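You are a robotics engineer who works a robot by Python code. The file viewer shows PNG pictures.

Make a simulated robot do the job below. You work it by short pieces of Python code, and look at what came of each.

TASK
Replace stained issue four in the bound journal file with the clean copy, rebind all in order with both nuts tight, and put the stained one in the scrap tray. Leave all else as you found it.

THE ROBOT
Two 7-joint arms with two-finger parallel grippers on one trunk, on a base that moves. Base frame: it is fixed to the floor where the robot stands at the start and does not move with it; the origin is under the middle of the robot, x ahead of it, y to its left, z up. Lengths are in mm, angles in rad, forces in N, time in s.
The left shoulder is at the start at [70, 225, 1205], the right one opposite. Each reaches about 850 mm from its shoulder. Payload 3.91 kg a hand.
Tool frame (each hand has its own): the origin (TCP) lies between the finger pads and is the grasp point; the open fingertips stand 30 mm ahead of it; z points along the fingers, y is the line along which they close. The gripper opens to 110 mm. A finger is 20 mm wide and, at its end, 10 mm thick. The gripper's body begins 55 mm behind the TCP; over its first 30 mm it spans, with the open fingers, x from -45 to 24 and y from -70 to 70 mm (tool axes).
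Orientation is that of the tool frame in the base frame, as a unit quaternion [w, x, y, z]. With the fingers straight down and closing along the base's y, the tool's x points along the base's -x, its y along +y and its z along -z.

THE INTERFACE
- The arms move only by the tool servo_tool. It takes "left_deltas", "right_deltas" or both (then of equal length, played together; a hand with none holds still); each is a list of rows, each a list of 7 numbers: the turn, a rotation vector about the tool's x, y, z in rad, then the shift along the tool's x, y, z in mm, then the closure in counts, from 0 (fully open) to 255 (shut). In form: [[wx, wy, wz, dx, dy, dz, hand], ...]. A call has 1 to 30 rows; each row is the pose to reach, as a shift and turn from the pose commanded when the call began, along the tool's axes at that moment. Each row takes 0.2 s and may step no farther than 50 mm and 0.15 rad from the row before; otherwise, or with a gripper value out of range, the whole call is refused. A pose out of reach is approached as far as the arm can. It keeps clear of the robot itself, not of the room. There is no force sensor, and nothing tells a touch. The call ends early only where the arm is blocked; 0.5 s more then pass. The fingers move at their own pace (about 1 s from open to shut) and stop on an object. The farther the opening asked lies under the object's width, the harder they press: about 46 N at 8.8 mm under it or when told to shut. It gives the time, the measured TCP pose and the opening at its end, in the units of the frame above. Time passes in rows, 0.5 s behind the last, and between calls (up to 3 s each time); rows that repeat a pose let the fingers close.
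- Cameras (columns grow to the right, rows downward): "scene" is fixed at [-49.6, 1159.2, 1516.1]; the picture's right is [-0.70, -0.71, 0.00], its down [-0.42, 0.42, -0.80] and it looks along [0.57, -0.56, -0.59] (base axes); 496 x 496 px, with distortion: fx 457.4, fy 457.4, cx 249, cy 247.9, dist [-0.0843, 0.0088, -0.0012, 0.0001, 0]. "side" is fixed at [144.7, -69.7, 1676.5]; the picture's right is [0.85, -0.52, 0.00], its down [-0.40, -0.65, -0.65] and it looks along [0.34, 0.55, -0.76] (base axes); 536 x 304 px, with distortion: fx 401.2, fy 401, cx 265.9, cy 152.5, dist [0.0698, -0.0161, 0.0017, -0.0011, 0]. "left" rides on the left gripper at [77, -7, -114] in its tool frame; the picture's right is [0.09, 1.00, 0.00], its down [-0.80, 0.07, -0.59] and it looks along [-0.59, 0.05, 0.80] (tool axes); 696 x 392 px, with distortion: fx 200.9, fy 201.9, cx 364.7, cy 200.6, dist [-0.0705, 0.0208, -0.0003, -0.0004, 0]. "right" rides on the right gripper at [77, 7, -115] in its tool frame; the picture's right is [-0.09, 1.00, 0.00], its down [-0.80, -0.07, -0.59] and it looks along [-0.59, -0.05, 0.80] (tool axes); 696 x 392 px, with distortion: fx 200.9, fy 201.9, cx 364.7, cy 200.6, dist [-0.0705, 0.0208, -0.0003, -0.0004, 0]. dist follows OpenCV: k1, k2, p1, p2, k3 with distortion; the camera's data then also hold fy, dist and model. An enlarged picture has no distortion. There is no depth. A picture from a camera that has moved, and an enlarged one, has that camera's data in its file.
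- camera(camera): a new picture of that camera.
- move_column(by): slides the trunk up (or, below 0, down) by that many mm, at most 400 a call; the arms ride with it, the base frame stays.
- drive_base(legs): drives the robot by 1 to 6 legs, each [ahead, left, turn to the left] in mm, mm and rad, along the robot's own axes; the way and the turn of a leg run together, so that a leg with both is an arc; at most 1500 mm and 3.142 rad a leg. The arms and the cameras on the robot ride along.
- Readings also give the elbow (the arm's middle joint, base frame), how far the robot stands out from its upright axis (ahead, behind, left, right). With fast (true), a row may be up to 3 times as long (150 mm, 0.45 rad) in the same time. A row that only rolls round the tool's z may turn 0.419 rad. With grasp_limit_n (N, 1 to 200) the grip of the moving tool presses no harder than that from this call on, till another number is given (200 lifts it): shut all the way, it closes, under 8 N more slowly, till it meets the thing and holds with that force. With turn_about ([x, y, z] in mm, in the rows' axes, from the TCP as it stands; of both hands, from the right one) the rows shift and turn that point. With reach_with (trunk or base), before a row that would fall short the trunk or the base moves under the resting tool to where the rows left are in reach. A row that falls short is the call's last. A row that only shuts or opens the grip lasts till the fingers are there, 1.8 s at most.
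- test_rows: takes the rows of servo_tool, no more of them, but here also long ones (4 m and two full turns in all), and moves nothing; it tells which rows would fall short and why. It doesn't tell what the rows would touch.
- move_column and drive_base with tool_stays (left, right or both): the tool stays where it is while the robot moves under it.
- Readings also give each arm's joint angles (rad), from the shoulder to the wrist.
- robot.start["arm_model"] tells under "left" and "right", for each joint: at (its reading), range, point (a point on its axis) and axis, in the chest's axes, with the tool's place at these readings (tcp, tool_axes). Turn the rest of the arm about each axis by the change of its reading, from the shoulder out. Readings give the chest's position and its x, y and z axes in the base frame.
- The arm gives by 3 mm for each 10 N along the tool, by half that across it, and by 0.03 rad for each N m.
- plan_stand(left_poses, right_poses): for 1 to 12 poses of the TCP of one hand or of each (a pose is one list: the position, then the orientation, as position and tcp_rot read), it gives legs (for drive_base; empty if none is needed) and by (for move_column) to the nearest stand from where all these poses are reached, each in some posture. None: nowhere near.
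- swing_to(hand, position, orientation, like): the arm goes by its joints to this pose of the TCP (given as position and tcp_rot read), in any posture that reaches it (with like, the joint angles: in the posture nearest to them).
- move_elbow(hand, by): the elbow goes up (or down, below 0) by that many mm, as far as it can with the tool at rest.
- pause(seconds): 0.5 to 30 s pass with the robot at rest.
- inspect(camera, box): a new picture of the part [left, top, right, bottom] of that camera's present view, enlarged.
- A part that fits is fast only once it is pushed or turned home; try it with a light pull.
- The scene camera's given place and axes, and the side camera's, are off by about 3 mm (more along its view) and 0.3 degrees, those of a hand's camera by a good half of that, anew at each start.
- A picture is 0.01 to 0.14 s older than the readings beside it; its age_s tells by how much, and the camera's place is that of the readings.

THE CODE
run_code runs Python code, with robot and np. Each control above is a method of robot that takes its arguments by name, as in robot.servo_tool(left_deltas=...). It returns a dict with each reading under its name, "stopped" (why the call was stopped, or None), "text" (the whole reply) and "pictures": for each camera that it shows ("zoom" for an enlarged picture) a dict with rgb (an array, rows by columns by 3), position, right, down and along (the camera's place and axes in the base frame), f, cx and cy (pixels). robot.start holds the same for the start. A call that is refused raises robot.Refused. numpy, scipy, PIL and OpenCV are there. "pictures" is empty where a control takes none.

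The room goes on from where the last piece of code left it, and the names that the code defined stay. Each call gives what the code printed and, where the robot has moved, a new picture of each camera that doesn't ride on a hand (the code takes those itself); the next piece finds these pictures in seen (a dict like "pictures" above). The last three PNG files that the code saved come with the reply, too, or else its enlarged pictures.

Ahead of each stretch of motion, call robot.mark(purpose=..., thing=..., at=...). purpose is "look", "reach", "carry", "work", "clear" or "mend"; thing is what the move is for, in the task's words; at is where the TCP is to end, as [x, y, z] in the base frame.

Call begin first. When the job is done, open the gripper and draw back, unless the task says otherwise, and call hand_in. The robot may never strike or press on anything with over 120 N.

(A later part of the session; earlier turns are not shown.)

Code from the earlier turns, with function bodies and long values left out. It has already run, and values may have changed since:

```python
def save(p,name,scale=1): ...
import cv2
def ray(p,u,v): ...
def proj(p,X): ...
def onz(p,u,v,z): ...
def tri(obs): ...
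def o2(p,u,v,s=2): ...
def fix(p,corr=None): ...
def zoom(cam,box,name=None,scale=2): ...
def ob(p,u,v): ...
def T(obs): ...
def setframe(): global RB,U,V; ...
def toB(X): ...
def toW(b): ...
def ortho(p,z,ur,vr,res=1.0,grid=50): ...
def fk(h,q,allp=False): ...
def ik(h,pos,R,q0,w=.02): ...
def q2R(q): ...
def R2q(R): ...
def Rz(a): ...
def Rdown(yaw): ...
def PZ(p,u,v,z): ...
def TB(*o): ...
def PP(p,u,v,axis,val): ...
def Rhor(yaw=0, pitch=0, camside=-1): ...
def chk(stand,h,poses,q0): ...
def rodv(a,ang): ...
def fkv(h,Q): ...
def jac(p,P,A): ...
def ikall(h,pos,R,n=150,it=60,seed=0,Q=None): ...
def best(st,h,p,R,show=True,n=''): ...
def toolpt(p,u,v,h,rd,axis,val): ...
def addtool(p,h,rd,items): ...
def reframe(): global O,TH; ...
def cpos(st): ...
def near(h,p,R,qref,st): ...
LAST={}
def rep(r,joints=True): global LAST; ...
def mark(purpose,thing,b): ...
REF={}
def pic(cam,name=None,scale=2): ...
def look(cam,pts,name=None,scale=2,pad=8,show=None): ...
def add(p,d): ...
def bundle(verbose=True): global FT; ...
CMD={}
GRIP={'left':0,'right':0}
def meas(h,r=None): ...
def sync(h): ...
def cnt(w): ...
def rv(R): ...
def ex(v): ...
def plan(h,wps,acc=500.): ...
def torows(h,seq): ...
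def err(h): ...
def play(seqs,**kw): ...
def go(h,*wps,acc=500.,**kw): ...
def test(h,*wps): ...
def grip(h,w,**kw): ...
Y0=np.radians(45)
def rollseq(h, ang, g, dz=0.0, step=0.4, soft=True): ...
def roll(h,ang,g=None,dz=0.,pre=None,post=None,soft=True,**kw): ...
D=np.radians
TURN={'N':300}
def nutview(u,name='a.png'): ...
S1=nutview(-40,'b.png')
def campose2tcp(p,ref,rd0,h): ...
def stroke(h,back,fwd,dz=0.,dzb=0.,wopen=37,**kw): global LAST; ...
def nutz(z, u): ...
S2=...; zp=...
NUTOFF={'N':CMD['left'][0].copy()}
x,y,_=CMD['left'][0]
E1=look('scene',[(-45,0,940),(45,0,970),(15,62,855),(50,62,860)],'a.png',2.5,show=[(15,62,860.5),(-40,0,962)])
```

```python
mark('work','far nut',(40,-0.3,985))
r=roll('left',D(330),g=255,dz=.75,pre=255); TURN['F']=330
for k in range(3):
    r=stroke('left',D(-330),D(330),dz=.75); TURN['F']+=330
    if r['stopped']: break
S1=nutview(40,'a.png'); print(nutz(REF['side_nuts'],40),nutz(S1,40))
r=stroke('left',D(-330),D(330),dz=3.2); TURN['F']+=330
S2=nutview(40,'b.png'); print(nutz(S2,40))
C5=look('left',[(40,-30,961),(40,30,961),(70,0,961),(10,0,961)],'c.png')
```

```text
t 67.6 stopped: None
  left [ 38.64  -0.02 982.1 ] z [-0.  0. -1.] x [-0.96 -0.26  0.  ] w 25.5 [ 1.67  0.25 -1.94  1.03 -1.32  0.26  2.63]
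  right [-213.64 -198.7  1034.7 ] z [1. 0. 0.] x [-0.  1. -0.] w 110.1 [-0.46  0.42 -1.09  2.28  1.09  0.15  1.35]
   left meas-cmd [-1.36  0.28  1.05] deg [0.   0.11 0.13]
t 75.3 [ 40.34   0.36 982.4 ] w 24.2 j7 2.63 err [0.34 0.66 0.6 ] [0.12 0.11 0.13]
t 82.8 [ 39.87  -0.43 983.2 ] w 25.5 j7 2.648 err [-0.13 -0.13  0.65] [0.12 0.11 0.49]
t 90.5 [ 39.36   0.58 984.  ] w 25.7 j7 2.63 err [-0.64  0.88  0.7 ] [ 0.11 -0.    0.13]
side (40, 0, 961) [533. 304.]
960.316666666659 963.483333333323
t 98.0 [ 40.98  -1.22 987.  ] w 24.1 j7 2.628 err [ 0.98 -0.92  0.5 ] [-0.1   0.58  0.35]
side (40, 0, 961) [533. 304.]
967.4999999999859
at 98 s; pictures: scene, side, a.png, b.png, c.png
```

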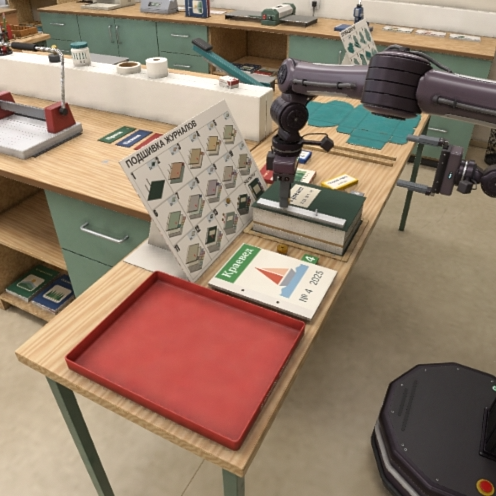

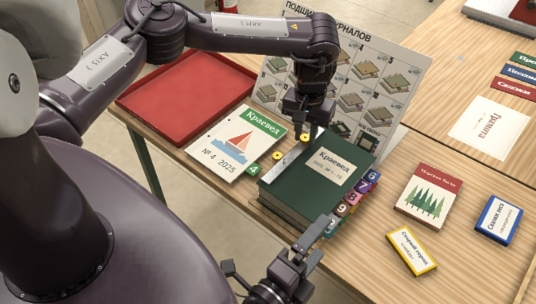

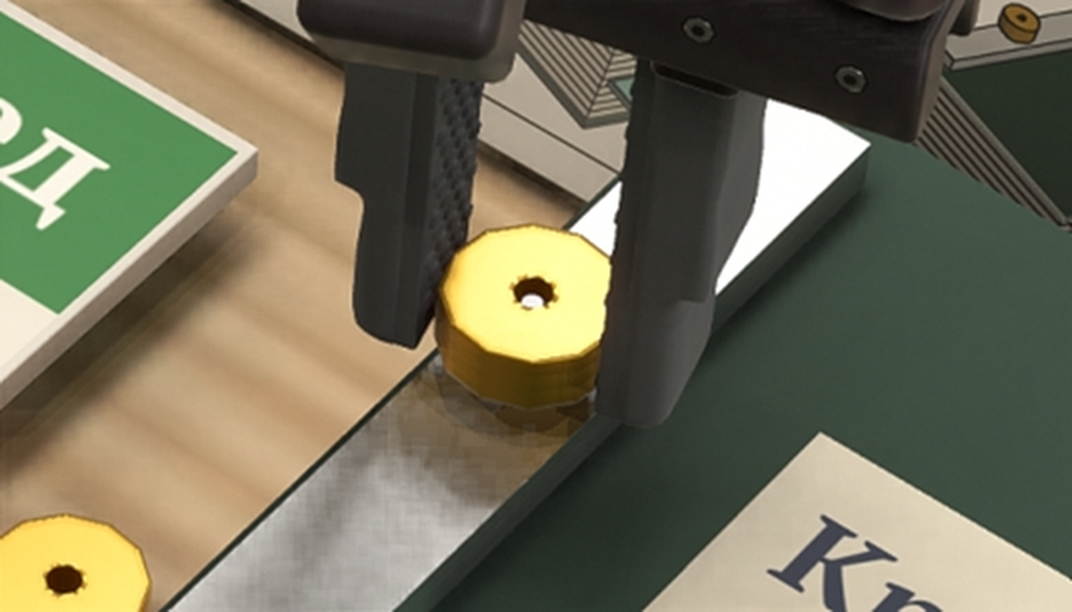

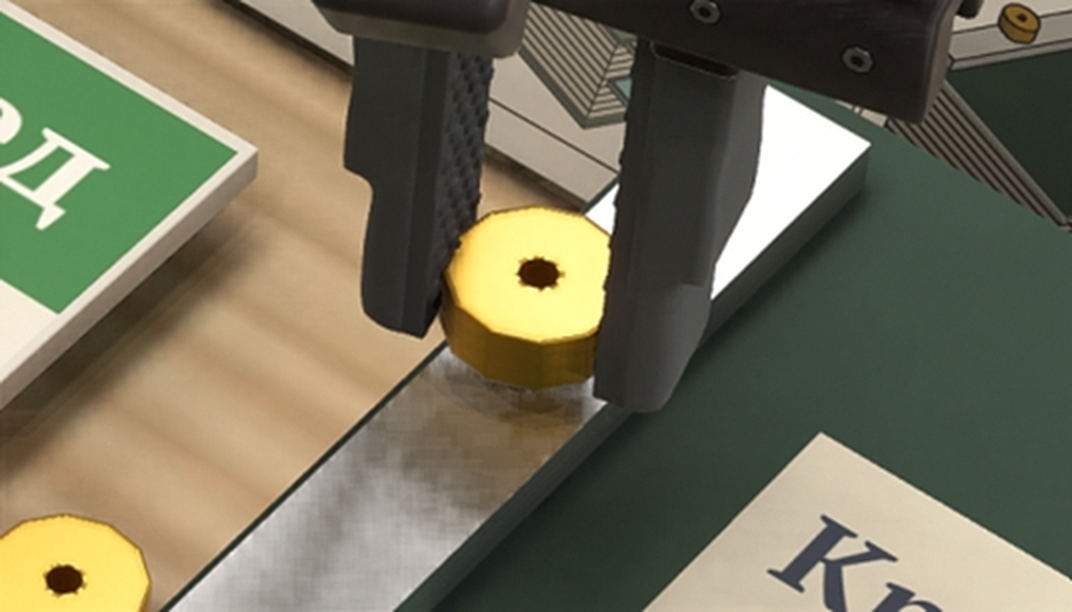

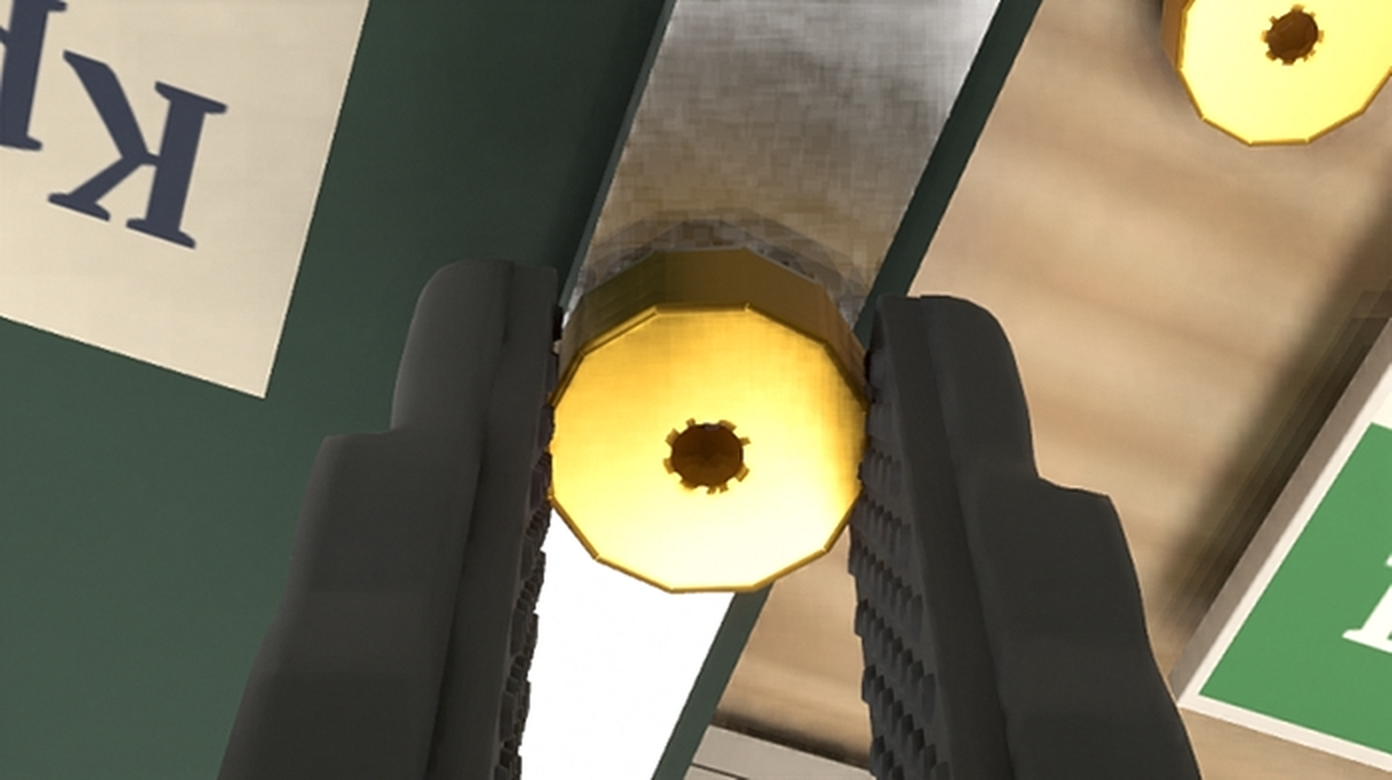

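```python
NUTOFF['F']=CMD['left'][0].copy(); print(NUTOFF)
x,y,_=CMD['left'][0]
mark('carry','far nut',(75,62,894.5))
r=go('left',dict(p=(x,y,1008),v=50,r=8),dict(p=(60,35,1015),R=Rdown(D(310)),om=1.5,r=20),dict(p=(75,62,990),R=Rdown(D(270)),om=1.5,r=20),dict(p=(75,62,905),v=120),dict(p=(75,62,894.8),v=25),fast=True,acc=700)
mark('clear','far nut',(10,70,1090))
grip('left',50)
r=go('left',dict(p=(75,62,1010),v=160,r=40),dict(p=(10,70,1090)))
F1=look('scene',[(-125,15,940),(125,15,940),(75,62,855),(-125,30,860),(-125,-160,940)],'a.png',2.5)
F2=look('left',[(-125,15,940),(125,15,940),(75,80,860),(-125,80,860),(0,-80,940)],'b.png',show=['nutN','nutF','covNL','barNL','barFL'])
F3=look('side',[(-125,15,940),(125,15,940),(75,80,860),(-135,-180,860),(120,-180,940)],'c.png',2.5)
```

```text
{'N': array([-40.2,  -0.6, 986.2]), 'F': array([ 40. ,  -0.3, 986.5])}
rows 16
t 101.6 stopped: None
  left [ 74.45  62.66 895.7 ] z [-0. -0. -1.] x [-0.  1. -0.] w 24.1 [ 1.53  0.17 -2.2   0.72 -1.09  0.44  0.67]
  right [-213.32 -198.7  1034.5 ] z [1. 0. 0.] x [-0.  1. -0.] w 110.1 [-0.46  0.43 -1.08  2.27  1.09  0.15  1.36]
   left meas-cmd [-0.55  0.66  0.9 ] deg [-0.16  0.03  0.17]
t 102.5 stopped: None
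  left [ 74.77  62.35 895.2 ] z [-0. -0. -1.] x [-0.  1. -0.] w 50.1 [ 1.53  0.16 -2.21  0.71 -1.09  0.44  0.67]
  right [-213.23 -198.73 1034.6 ] z [1. 0. 0.] x [-0.  1. -0.] w 110.1 [-0.46  0.43 -1.09  2.27  1.09  0.15  1.36]
   left meas-cmd [-0.23  0.35  0.4 ] deg [-0.16  0.03  0.17]
rows 9
t 104.9 stopped: None
  left [  10.01   69.54 1090.2 ] z [-0. -0. -1.] x [-0.  1. -0.] w 50.1 [ 2.04  0.47 -2.13  1.36 -1.33  0.47  0.84]
  right [-213.04 -198.48 1034.5 ] z [1. 0. 0.] x [-0.  1. -0.] w 110.1 [-0.46  0.42 -1.09  2.28  1.09  0.15  1.35]
   left meas-cmd [ 0.01 -0.46  0.2 ] deg [-0.16  0.03  0.17]
left nutN [538. 527.]
left nutF [863. 552.]
left covNL [226. 388.]
left barNL [264. 429.]
left barFL [1137.  504.]
at 105 s; pictures: scene, side, a.png, b.png, c.png
```

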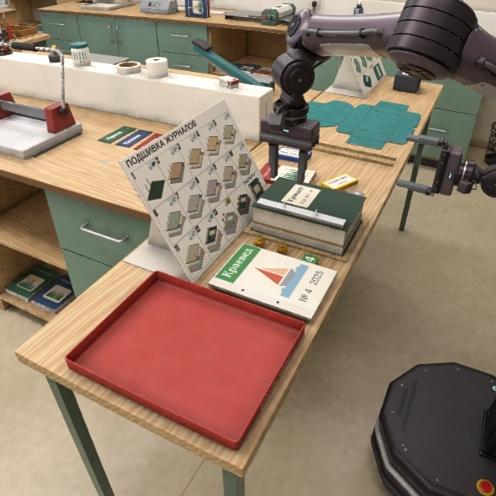

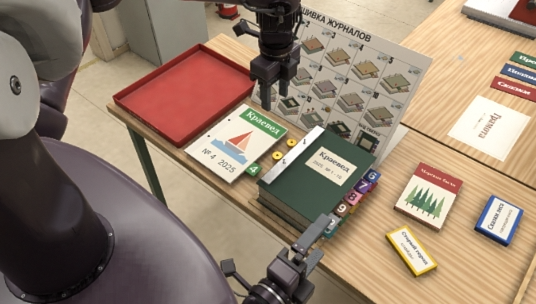

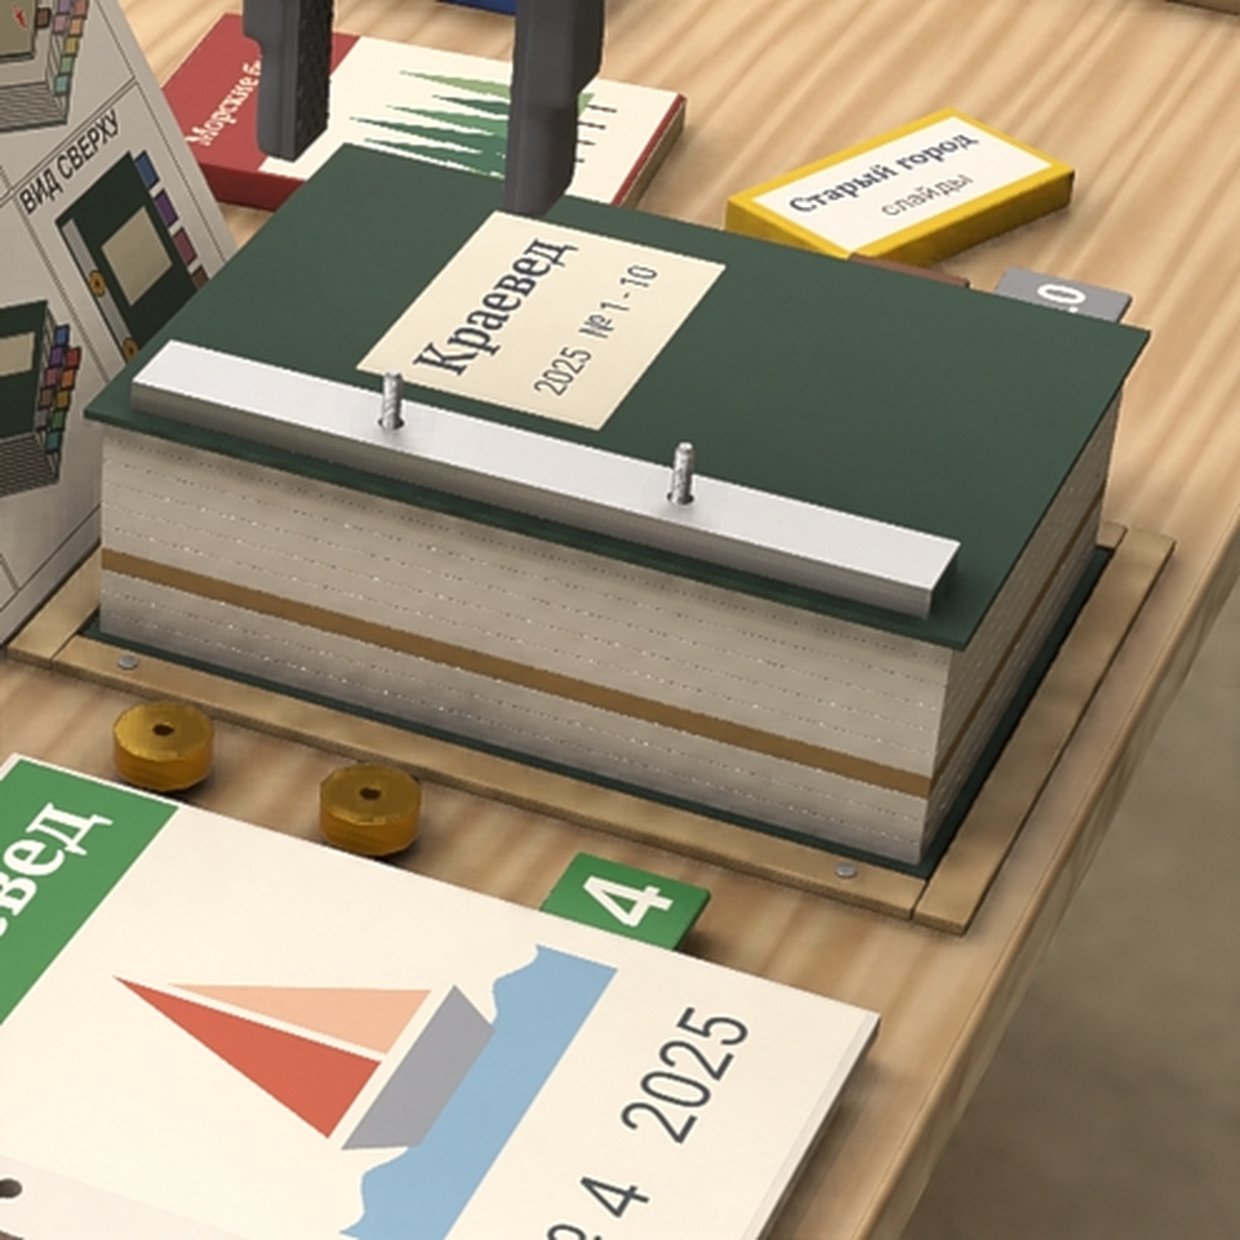

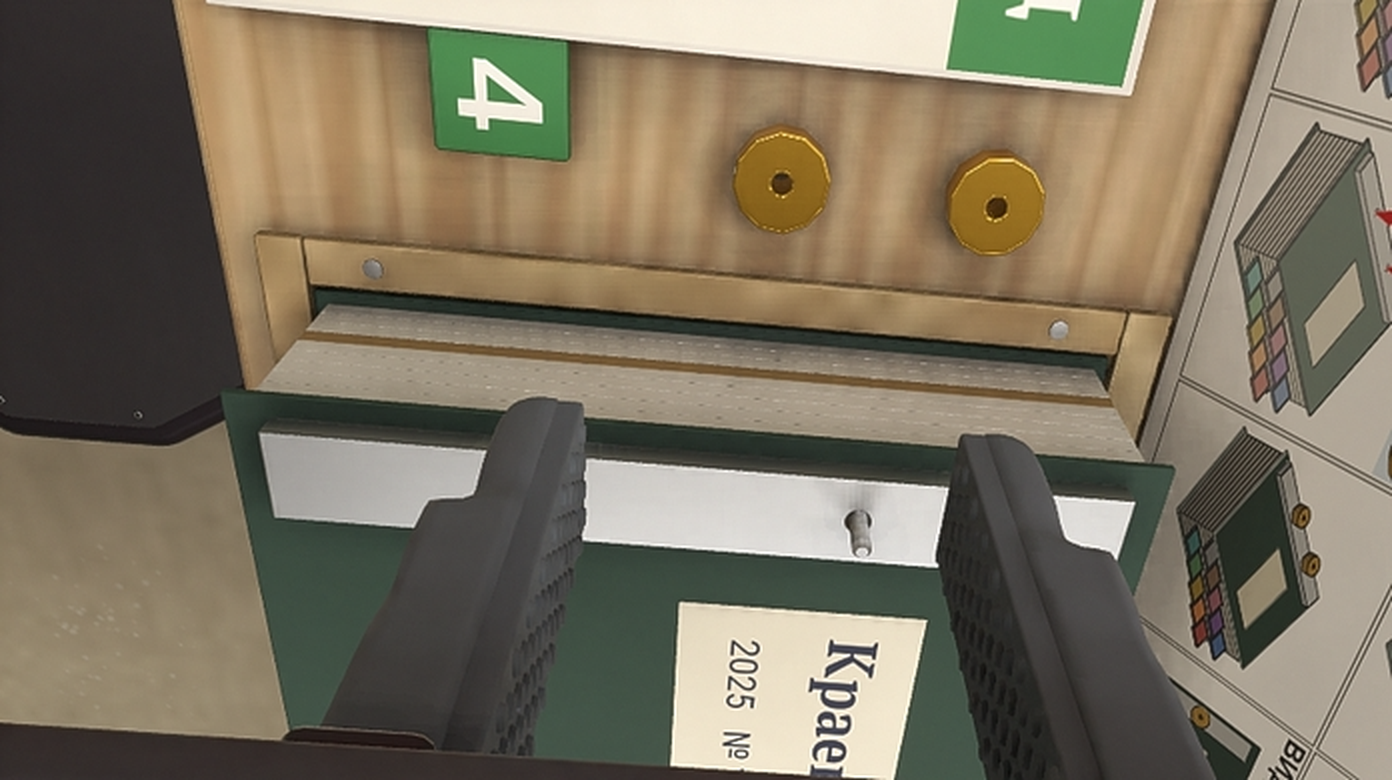

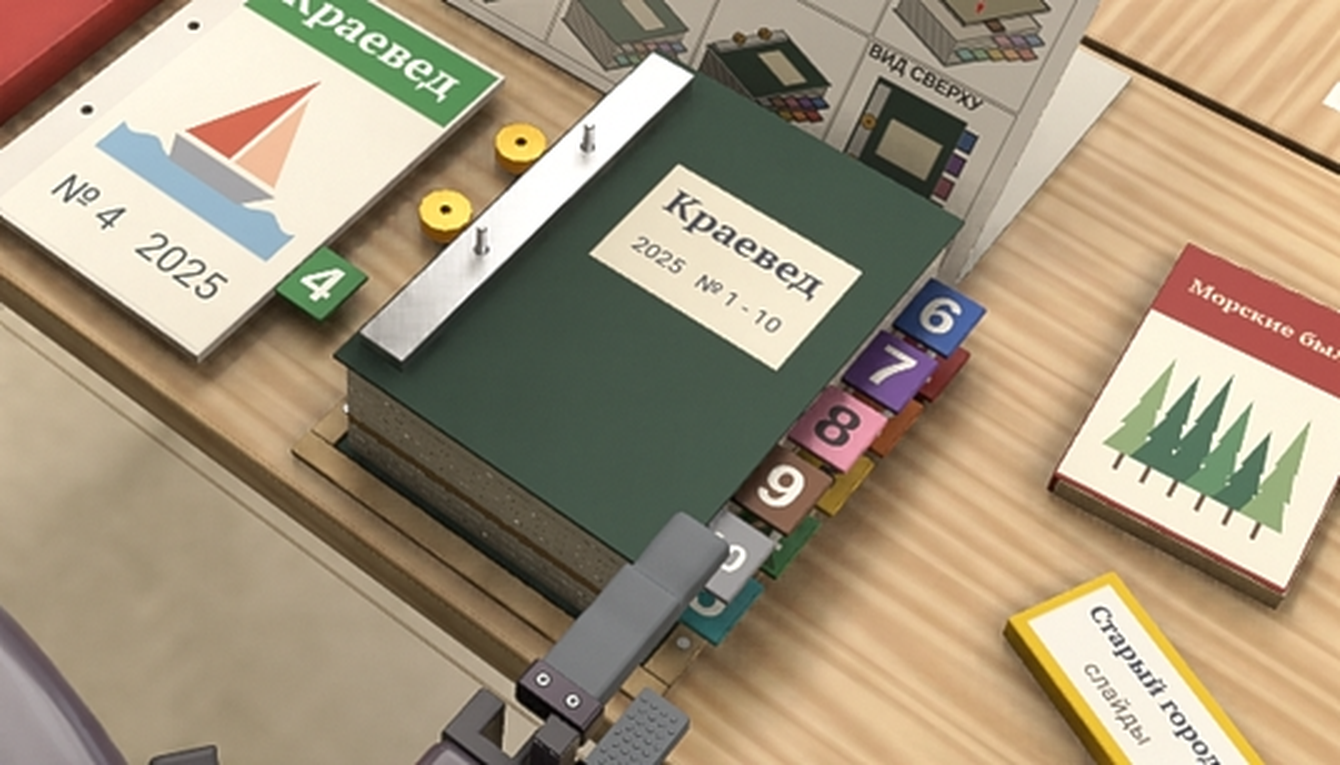

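```python
def HP(tip,w,pitch=0,rollv=0,yaw=0,**k):
    R=Rhor(D(yaw),D(pitch),1)@Rz(D(rollv))
    return dict(p=np.array(tip,float)-R@[0,-w/2,29.2],R=R,w=w,**k)
sync('right'); CMD['right']=(np.array([-213.3,-198.6,1034.6]),Rhor(0,0,1))
test('right',HP((-160,-175,895),54),HP((-92,-169,890),54),HP((-92,-169,907),54,0,-14),HP((-92,-60,906),54,3),HP((-50,-63,907),48,5),HP((-50,-63,995),48,1),HP((-50,-350,995),48,1))
q=np.array(LAST['right_joint angles']); st=(-563,-123.6,80)
for hp in [HP((-160,-175,895),54),HP((-92,-169,890),54),HP((-92,-169,907),54,0,-14),HP((-92,-60,906),54,3),HP((-50,-63,907),48,5),HP((-50,-63,995),48,1),HP((-50,-350,995),48,1)]:
    q,e=ik('right',hp['p']-cpos(st),hp['R'],q); print(q,round(e,1))
```

```text
every row is in reach
[-0.37  0.28 -0.99  1.83  1.03  0.23  1.63] 0.0
[-0.23  0.2  -0.91  1.71  0.94  0.14  1.66] 0.0
[-0.2   0.22 -0.96  1.75  0.98  0.09  1.39] 0.0
[-0.17 -0.1  -1.    1.53  0.99  0.13  1.5 ] 0.0
[-0.08 -0.13 -0.93  1.48  0.93  0.05  1.51] 0.0
[-0.07 -0.12 -0.98  1.7   0.97 -0.02  1.34] 0.0
[-0.39  0.64 -0.43  2.16  0.64 -0.18  1.9 ] 0.1
at 105 s; pictures: scene, side
```

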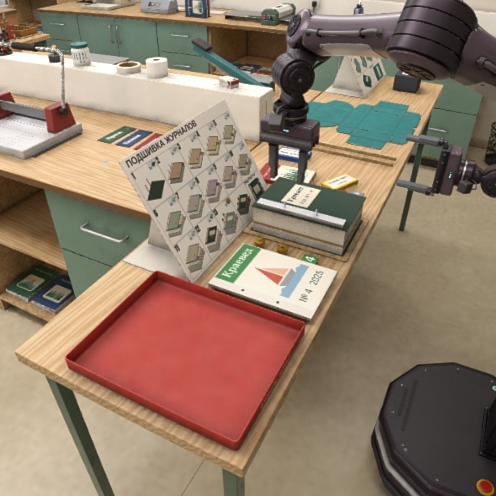

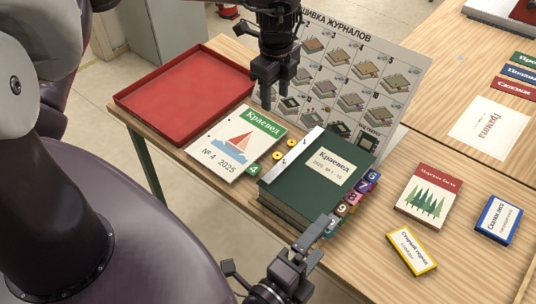

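```python
w1=HP((-118,-169,890),54,v=80)
mark('reach','issue five tab',HP((-92,-169,890),54)['p'])
r=go('right',HP((-165,-172,892),54,r=35),w1)
G1=look('right',[(-118,-120,870),(-118,-120,950),(-90,-190,870),(-90,-190,950)],'a.png',show=[(-109.5,-181,898),(-117.5,-151.3,893.3),(-121.1,-155.3,937.3)])
G2=look('side',[(-150,-150,880),(-150,-150,950),(-70,-190,870),(-70,-190,950)],'b.png')
G3=look('scene',[(-150,-150,870),(-150,-150,960),(-110,-190,870),(-110,-100,950)],'c.png')
```

```text
rows 8
t 107.1 stopped: None
  left [   9.79   69.83 1090.3 ] z [-0. -0. -1.] x [-0.  1. -0.] w 50.1 [ 2.04  0.47 -2.13  1.36 -1.33  0.47  0.84]
  right [-147.05 -168.55  916.4 ] z [1. 0. 0.] x [-0.  1. -0.] w 53.8 [-0.29  0.23 -0.95  1.76  0.99  0.19  1.64]
   right meas-cmd [ 0.15  0.45 -0.6 ] deg [-0.15 -0.21  0.16]
right (-109.5, -181, 898) [670. 720.]
right (-117.5, -151.3, 893.3) [562. 495.]
right (-121.1, -155.3, 937.3) [1039.  514.]
at 107 s; pictures: scene, side, a.png, b.png, c.png
```

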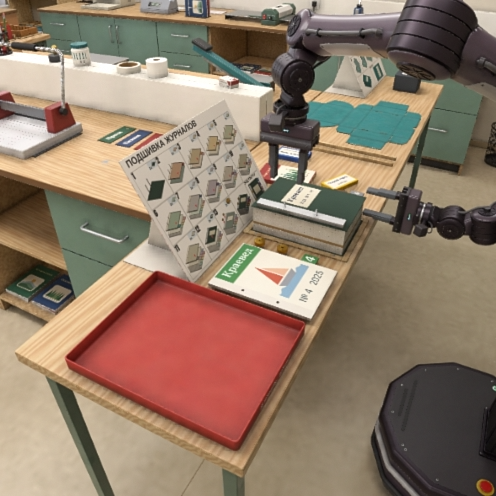

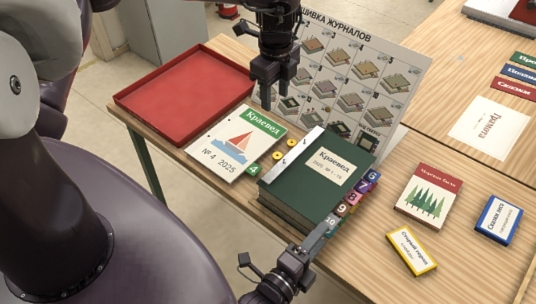

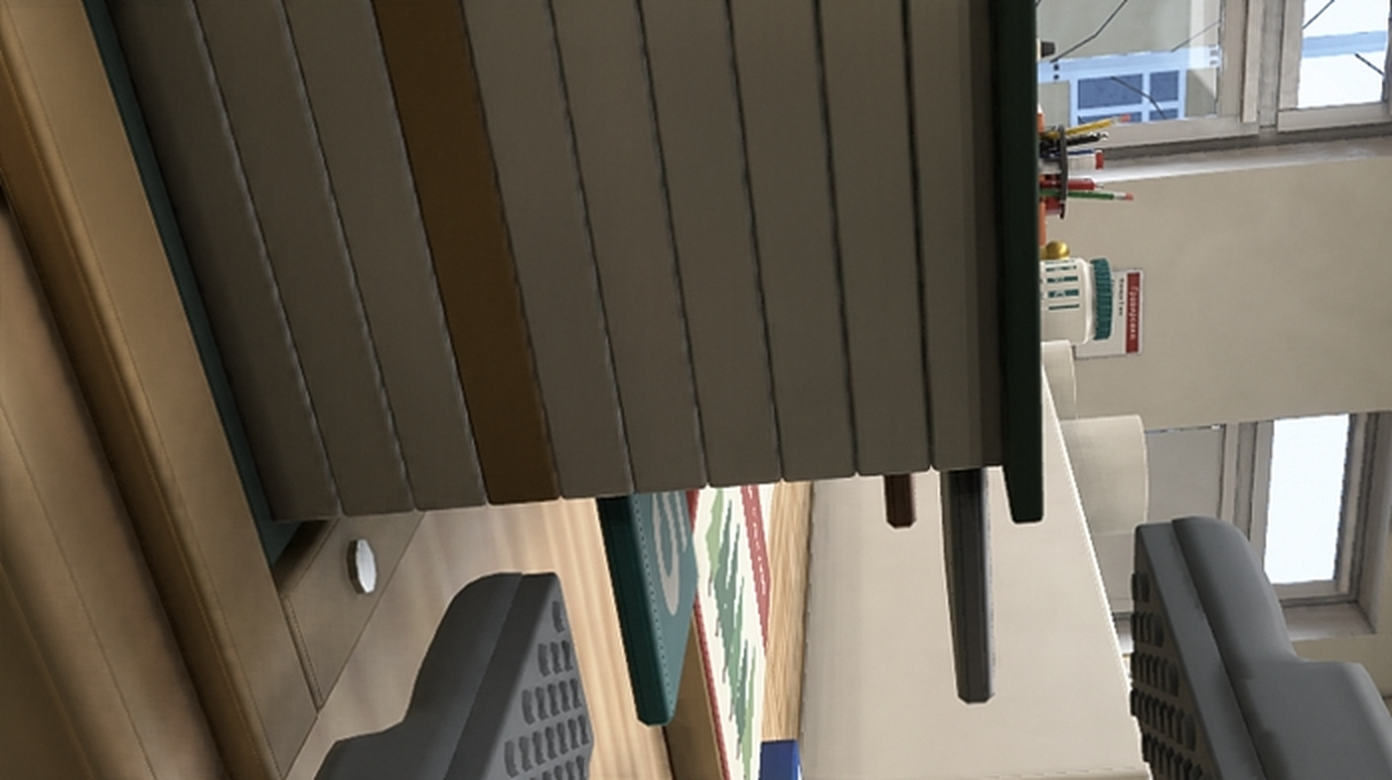

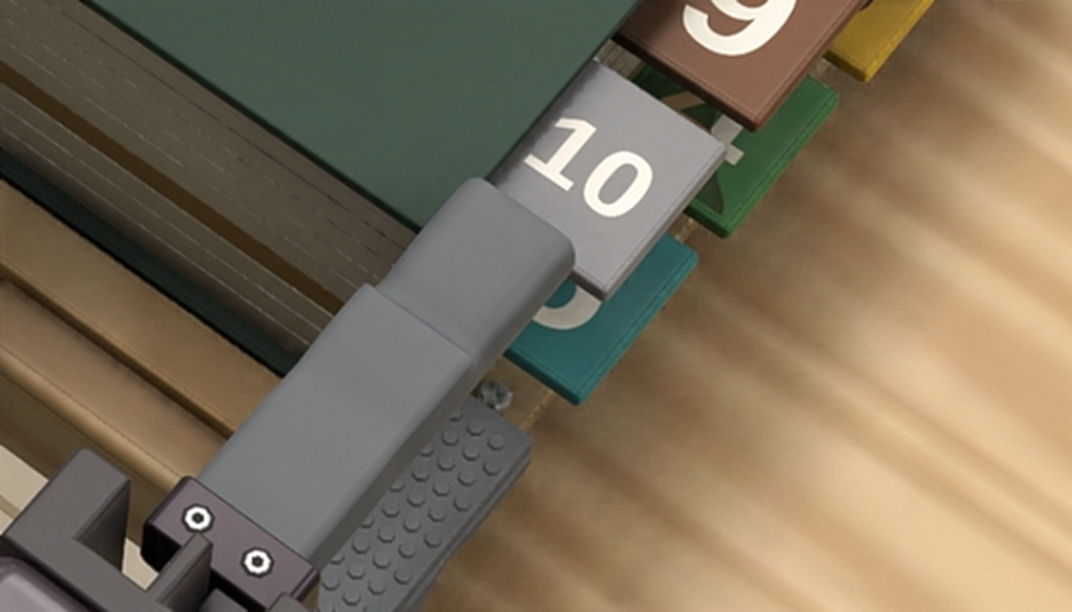

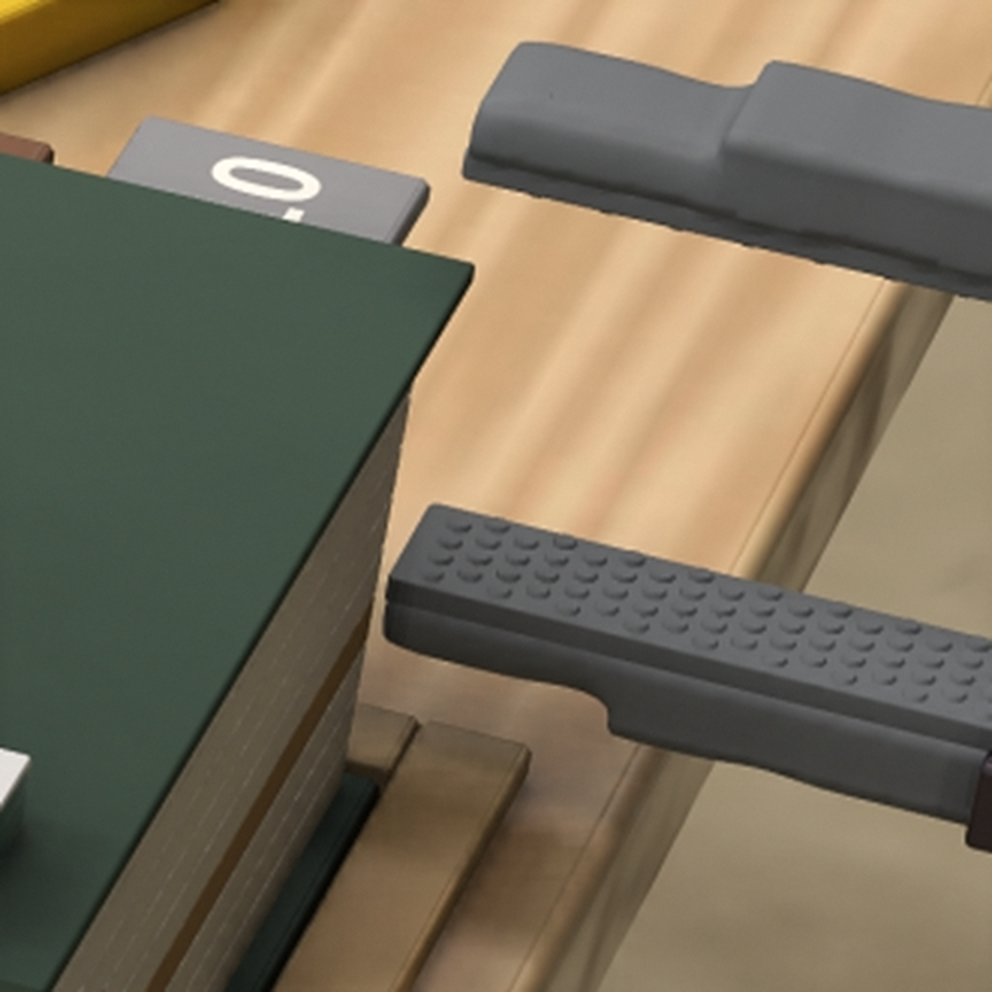

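```python
print('pad lo',PP(G1,555,574,0,-118),'underside',PP(G1,462,590,0,-122),'pad hi',PP(G1,1137,525,0,-118))
print('layers',[PP(G1,*x,0,-117.5)[1:] for x in [(270,520),(340,515),(415,510),(487,503),(560,497),(632,492),(707,486),(783,480),(858,473),(932,467)]])
print('tab5',[PP(G1,*x,0,-109.7) for x in [(640,720),(668,722),(598,498),(629,496)]])
print('cover',[PP(G1,*x,0,-121.2) for x in [(1012,521),(1041,521)]])
print('scene pad',PP(G3,389,579,1,-159.3),PP(G3,433,504,1,-178.7),PP(G3,462,177,1,-159.3),'cov',PP(G3,474,266,1,-155.3))
```

```text
pad lo [-118.   -158.99  891.18] underside [-122.   -158.01  883.16] pad hi [-118.   -158.59  946.69]
layers [array([-151.49,  865.37]), array([-151.55,  872.09]), array([-151.64,  879.25]), array([-151.52,  886.14]), array([-151.51,  893.07]), array([-151.58,  899.85]), array([-151.58,  906.9 ]), array([-151.59,  914.  ]), array([-151.49,  920.99]), array([-151.49,  927.83])]
tab5 [array([-109.7 , -180.64,  894.84]), array([-109.7 , -181.14,  897.82]), array([-109.7 , -155.14,  894.93]), array([-109.7 , -155.19,  898.01])]
cover [array([-121.2 , -155.76,  934.8 ]), array([-121.2 , -155.98,  937.45])]
scene pad [-117.55 -159.3   890.24] [-117.68 -178.7   890.47] [-117.68 -159.3   946.1 ] cov [-121.64 -155.3   937.09]
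at 107 s; pictures: none, as the robot has not moved
```

```python
mark('work','upper issues',HP((-92,-168,907),54,0,-14)['p'])
r=go('right',HP((-92,-169,889.5),54,v=50,r=3),HP((-92,-169,896),54,0,-3,v=20,om=.25),HP((-92,-168.5,907),54,0,-14,v=15,om=.25))
G1=look('right',[(-118,-110,880),(-118,-110,960),(-90,-190,880),(-90,-190,960)],'a.png')
G2=look('scene',[(-125,15,945),(125,15,945),(75,40,860),(-150,30,860),(-150,-180,960)],'b.png',2.5)
G3=look('side',[(-125,15,940),(-135,15,860),(-150,-180,860),(60,-180,960)],'c.png',2.5)
```

```text
rows 9
t 109.4 stopped: None
  left [  10.32   69.86 1090.1 ] z [-0. -0. -1.] x [-0.  1. -0.] w 50.1 [ 2.04  0.47 -2.13  1.37 -1.33  0.47  0.84]
  right [-120.17 -161.62  932.3 ] z [ 1.    0.   -0.01] x [-0.01  0.97 -0.24] w 54.8 [-0.21  0.22 -0.98  1.76  1.    0.1   1.4 ]
   right meas-cmd [ 1.03  0.35 -0.9 ] deg [0.11 0.43 0.24]
at 109 s; pictures: scene, side, a.png, b.png, c.png
```

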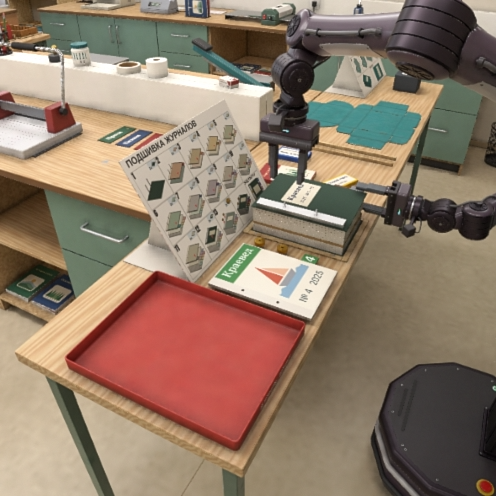

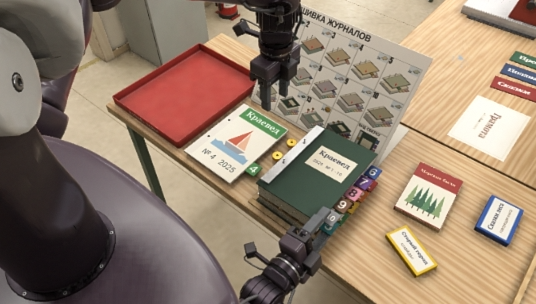

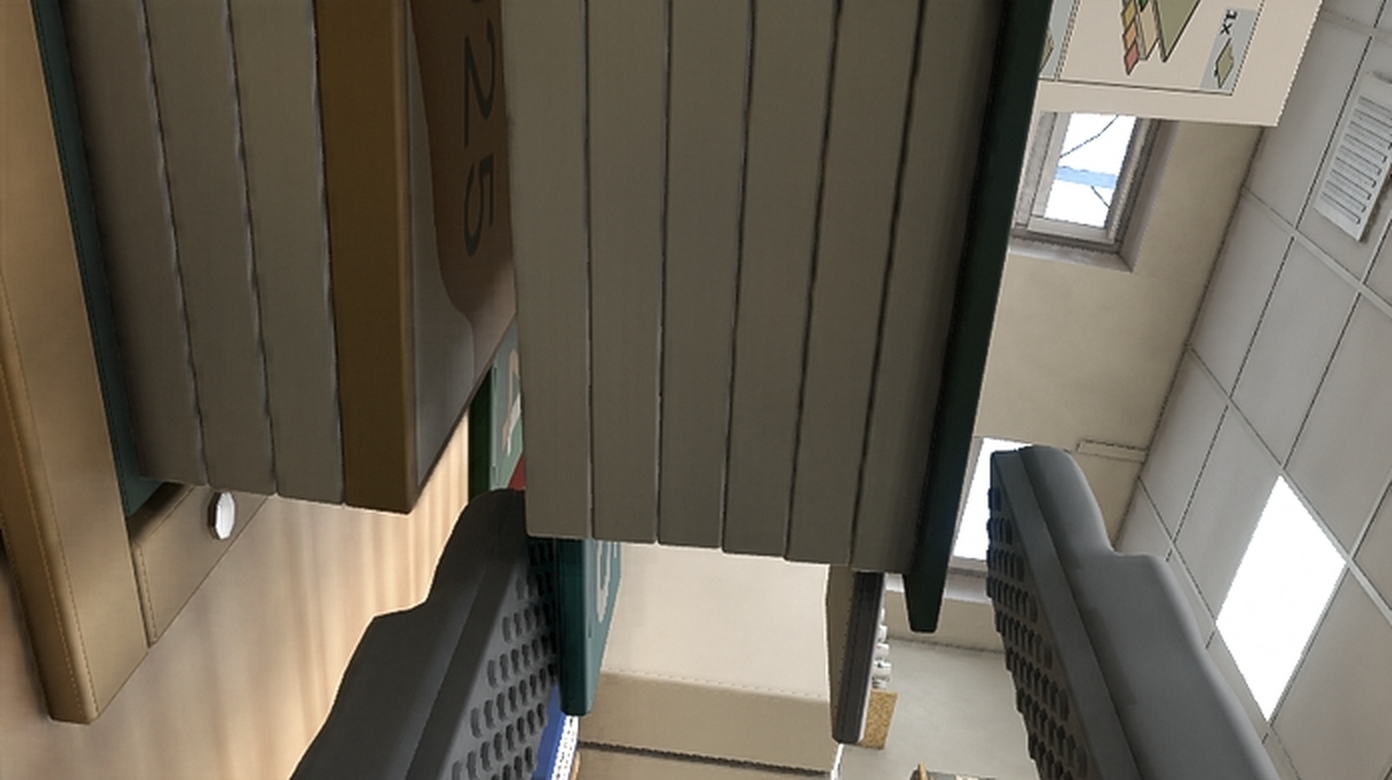

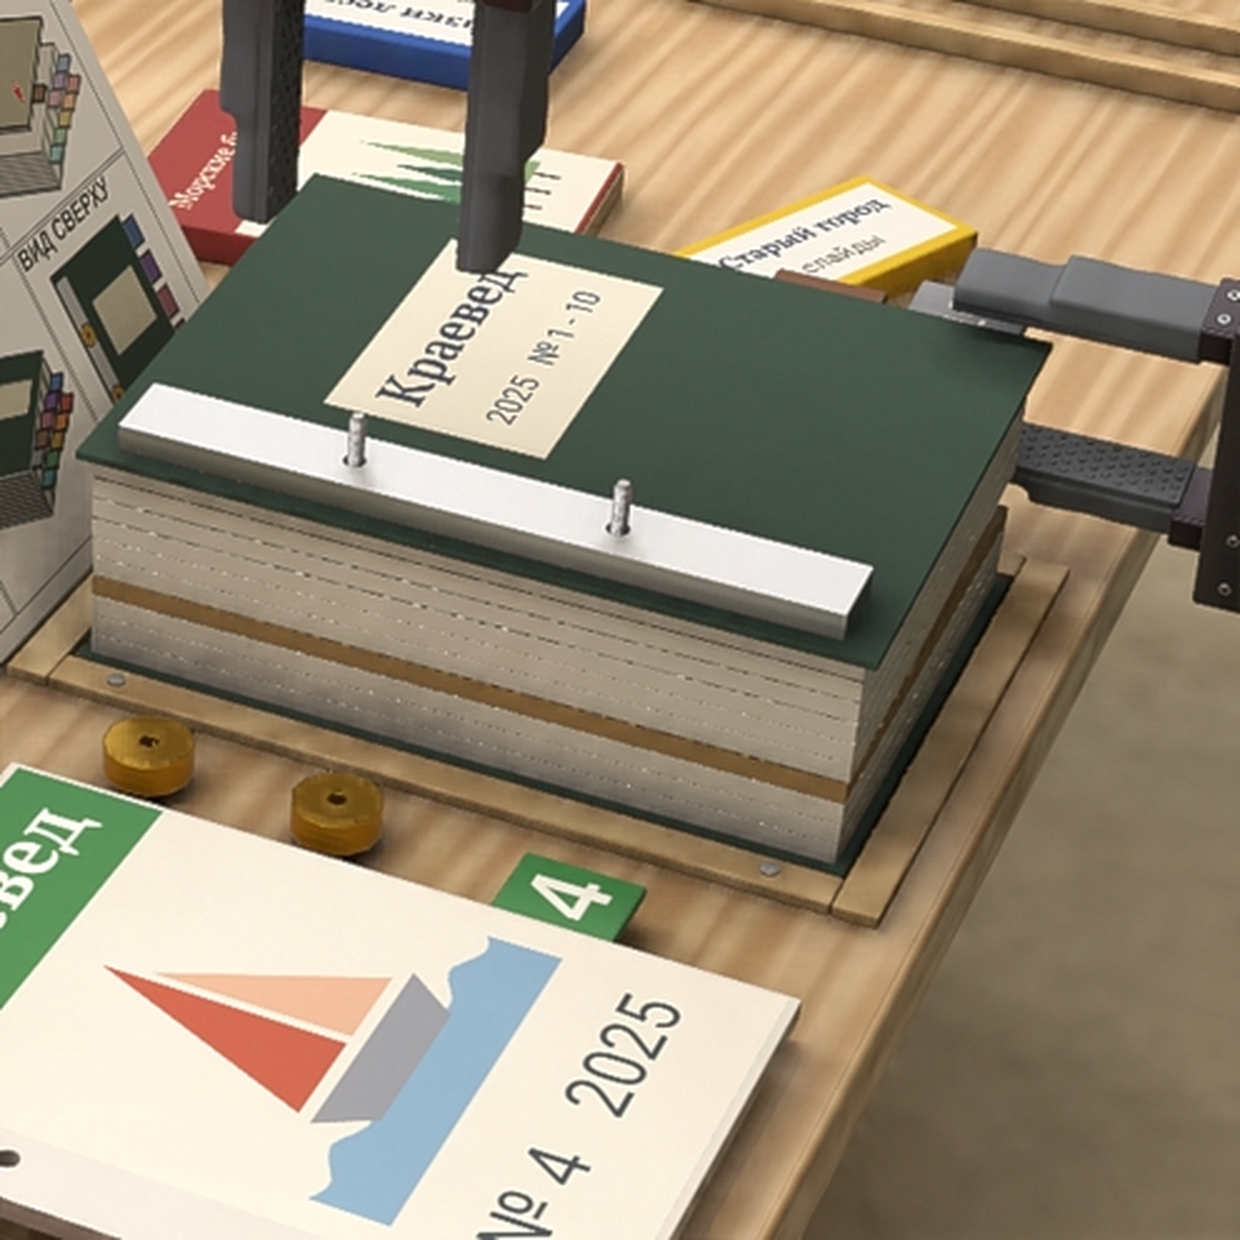

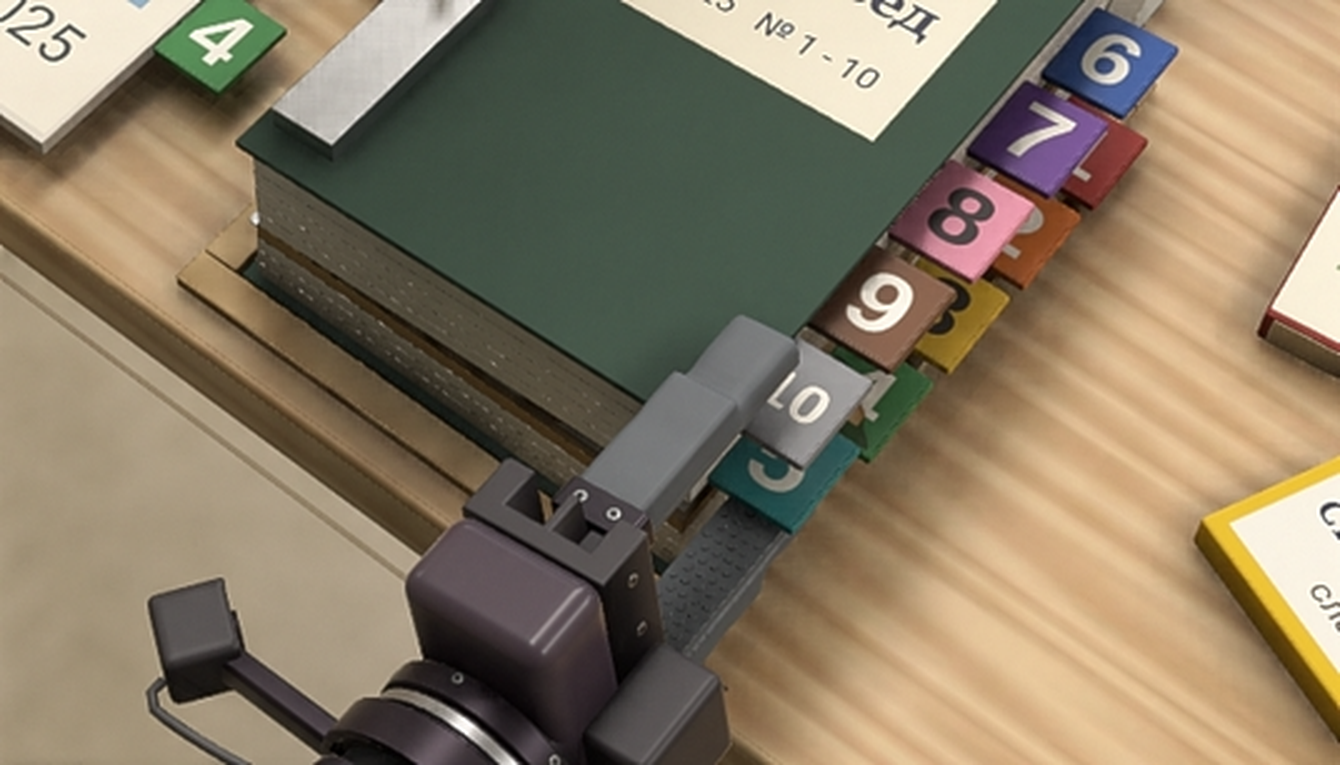

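```python
a=PP(G1,413,513,0,-117.5); off=np.array([-117.5,-151.5,893.07])-a; print('issue4 top corner',a,'off',off)
print('lower layers',[(PP(G1,*x,0,-117.5)+off)[1:] for x in [(207,486),(275,495),(344,505)]])
print('upper layers',[(PP(G1,*x,0,-117.5)+off)[1:] for x in [(527,537),(592,540),(657,543),(722,551),(786,559),(850,566)]])
print('issue5 bottom further left',PP(G1,503,0,0,-117.5)+off,'issue4 top',PP(G1,409,0,0,-117.5)+off)
print('tab5 bottom outer',PP(G1,563,714,0,-109.7)+off)
print('upper pad corner',PP(G1,991,452,0,-92)+off, 'lower underside',PP(G1,466,510,0,-95)+off)
R=CMD['right'][1]; print('cmd upper corner',CMD['right'][0]+R@[9.8,27+1,29.2],'cmd lower under',CMD['right'][0]+R@[9.8,-27-9,26])
```

```text
issue4 top corner [-117.5  -150.97  893.44] off [ 0.   -0.53 -0.37]
lower layers [array([-151.73,  872.03]), array([-151.66,  878.92]), array([-151.7 ,  885.96])]
upper layers [array([-152.45,  904.97]), array([-151.72,  911.8 ]), array([-150.99,  918.65]), array([-150.85,  925.58]), array([-150.72,  932.46]), array([-150.48,  939.36])]
issue5 bottom further left [-117.5  -103.12  901.49] issue4 top [-117.5  -104.29  893.85]
tab5 bottom outer [-109.7  -181.11  908.96]
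upper pad corner [ -92.   -145.96  957.08] lower underside [ -95.   -162.51  893.73]
cmd upper corner [ -92.   -145.69  958.  ] cmd lower under [ -95.2  -161.17  895.9 ]
at 109 s; pictures: none, as the robot has not moved
```

```python
mark('work','upper issues',HP((-92,-58,907.5),54,3,0)['p'])
r=go('right',HP((-92,-167,910),54,0,-14,v=15,r=2),HP((-92,-156,910),54,0,-14,v=20),HP((-92,-143,908.5),54,0,-5,v=25,om=.3),HP((-92,-115,907.5),54,1,0,v=35),HP((-92,-58,907.5),54,3,0,v=40))
G1=look('right',[(-118,15,880),(-118,15,960),(-118,-150,880),(-118,-150,960)],'a.png')
G2=look('scene',[(-125,15,955),(125,15,945),(75,40,860),(-150,30,860),(-150,-100,980)],'b.png',2.5)
G3=look('side',[(-125,15,940),(-135,15,860),(-150,-180,860),(60,-180,960)],'c.png',2.5)
```

```text
rows 18
t 113.5 stopped: None
  left [  10.45   71.82 1090.4 ] z [-0. -0. -1.] x [-0.  1. -0.] w 50.1 [ 2.04  0.47 -2.13  1.37 -1.33  0.47  0.84]
  right [-119.24  -60.39  933.6 ] z [ 1.   -0.   -0.06] x [ 0.    1.   -0.01] w 54.7 [-0.18 -0.1  -1.01  1.54  1.01  0.14  1.49]
   right meas-cmd [ 0.51 -2.39 -2.39] deg [-0.39  0.31 -0.17]
at 113 s; pictures: scene, side, a.png, b.png, c.png
```

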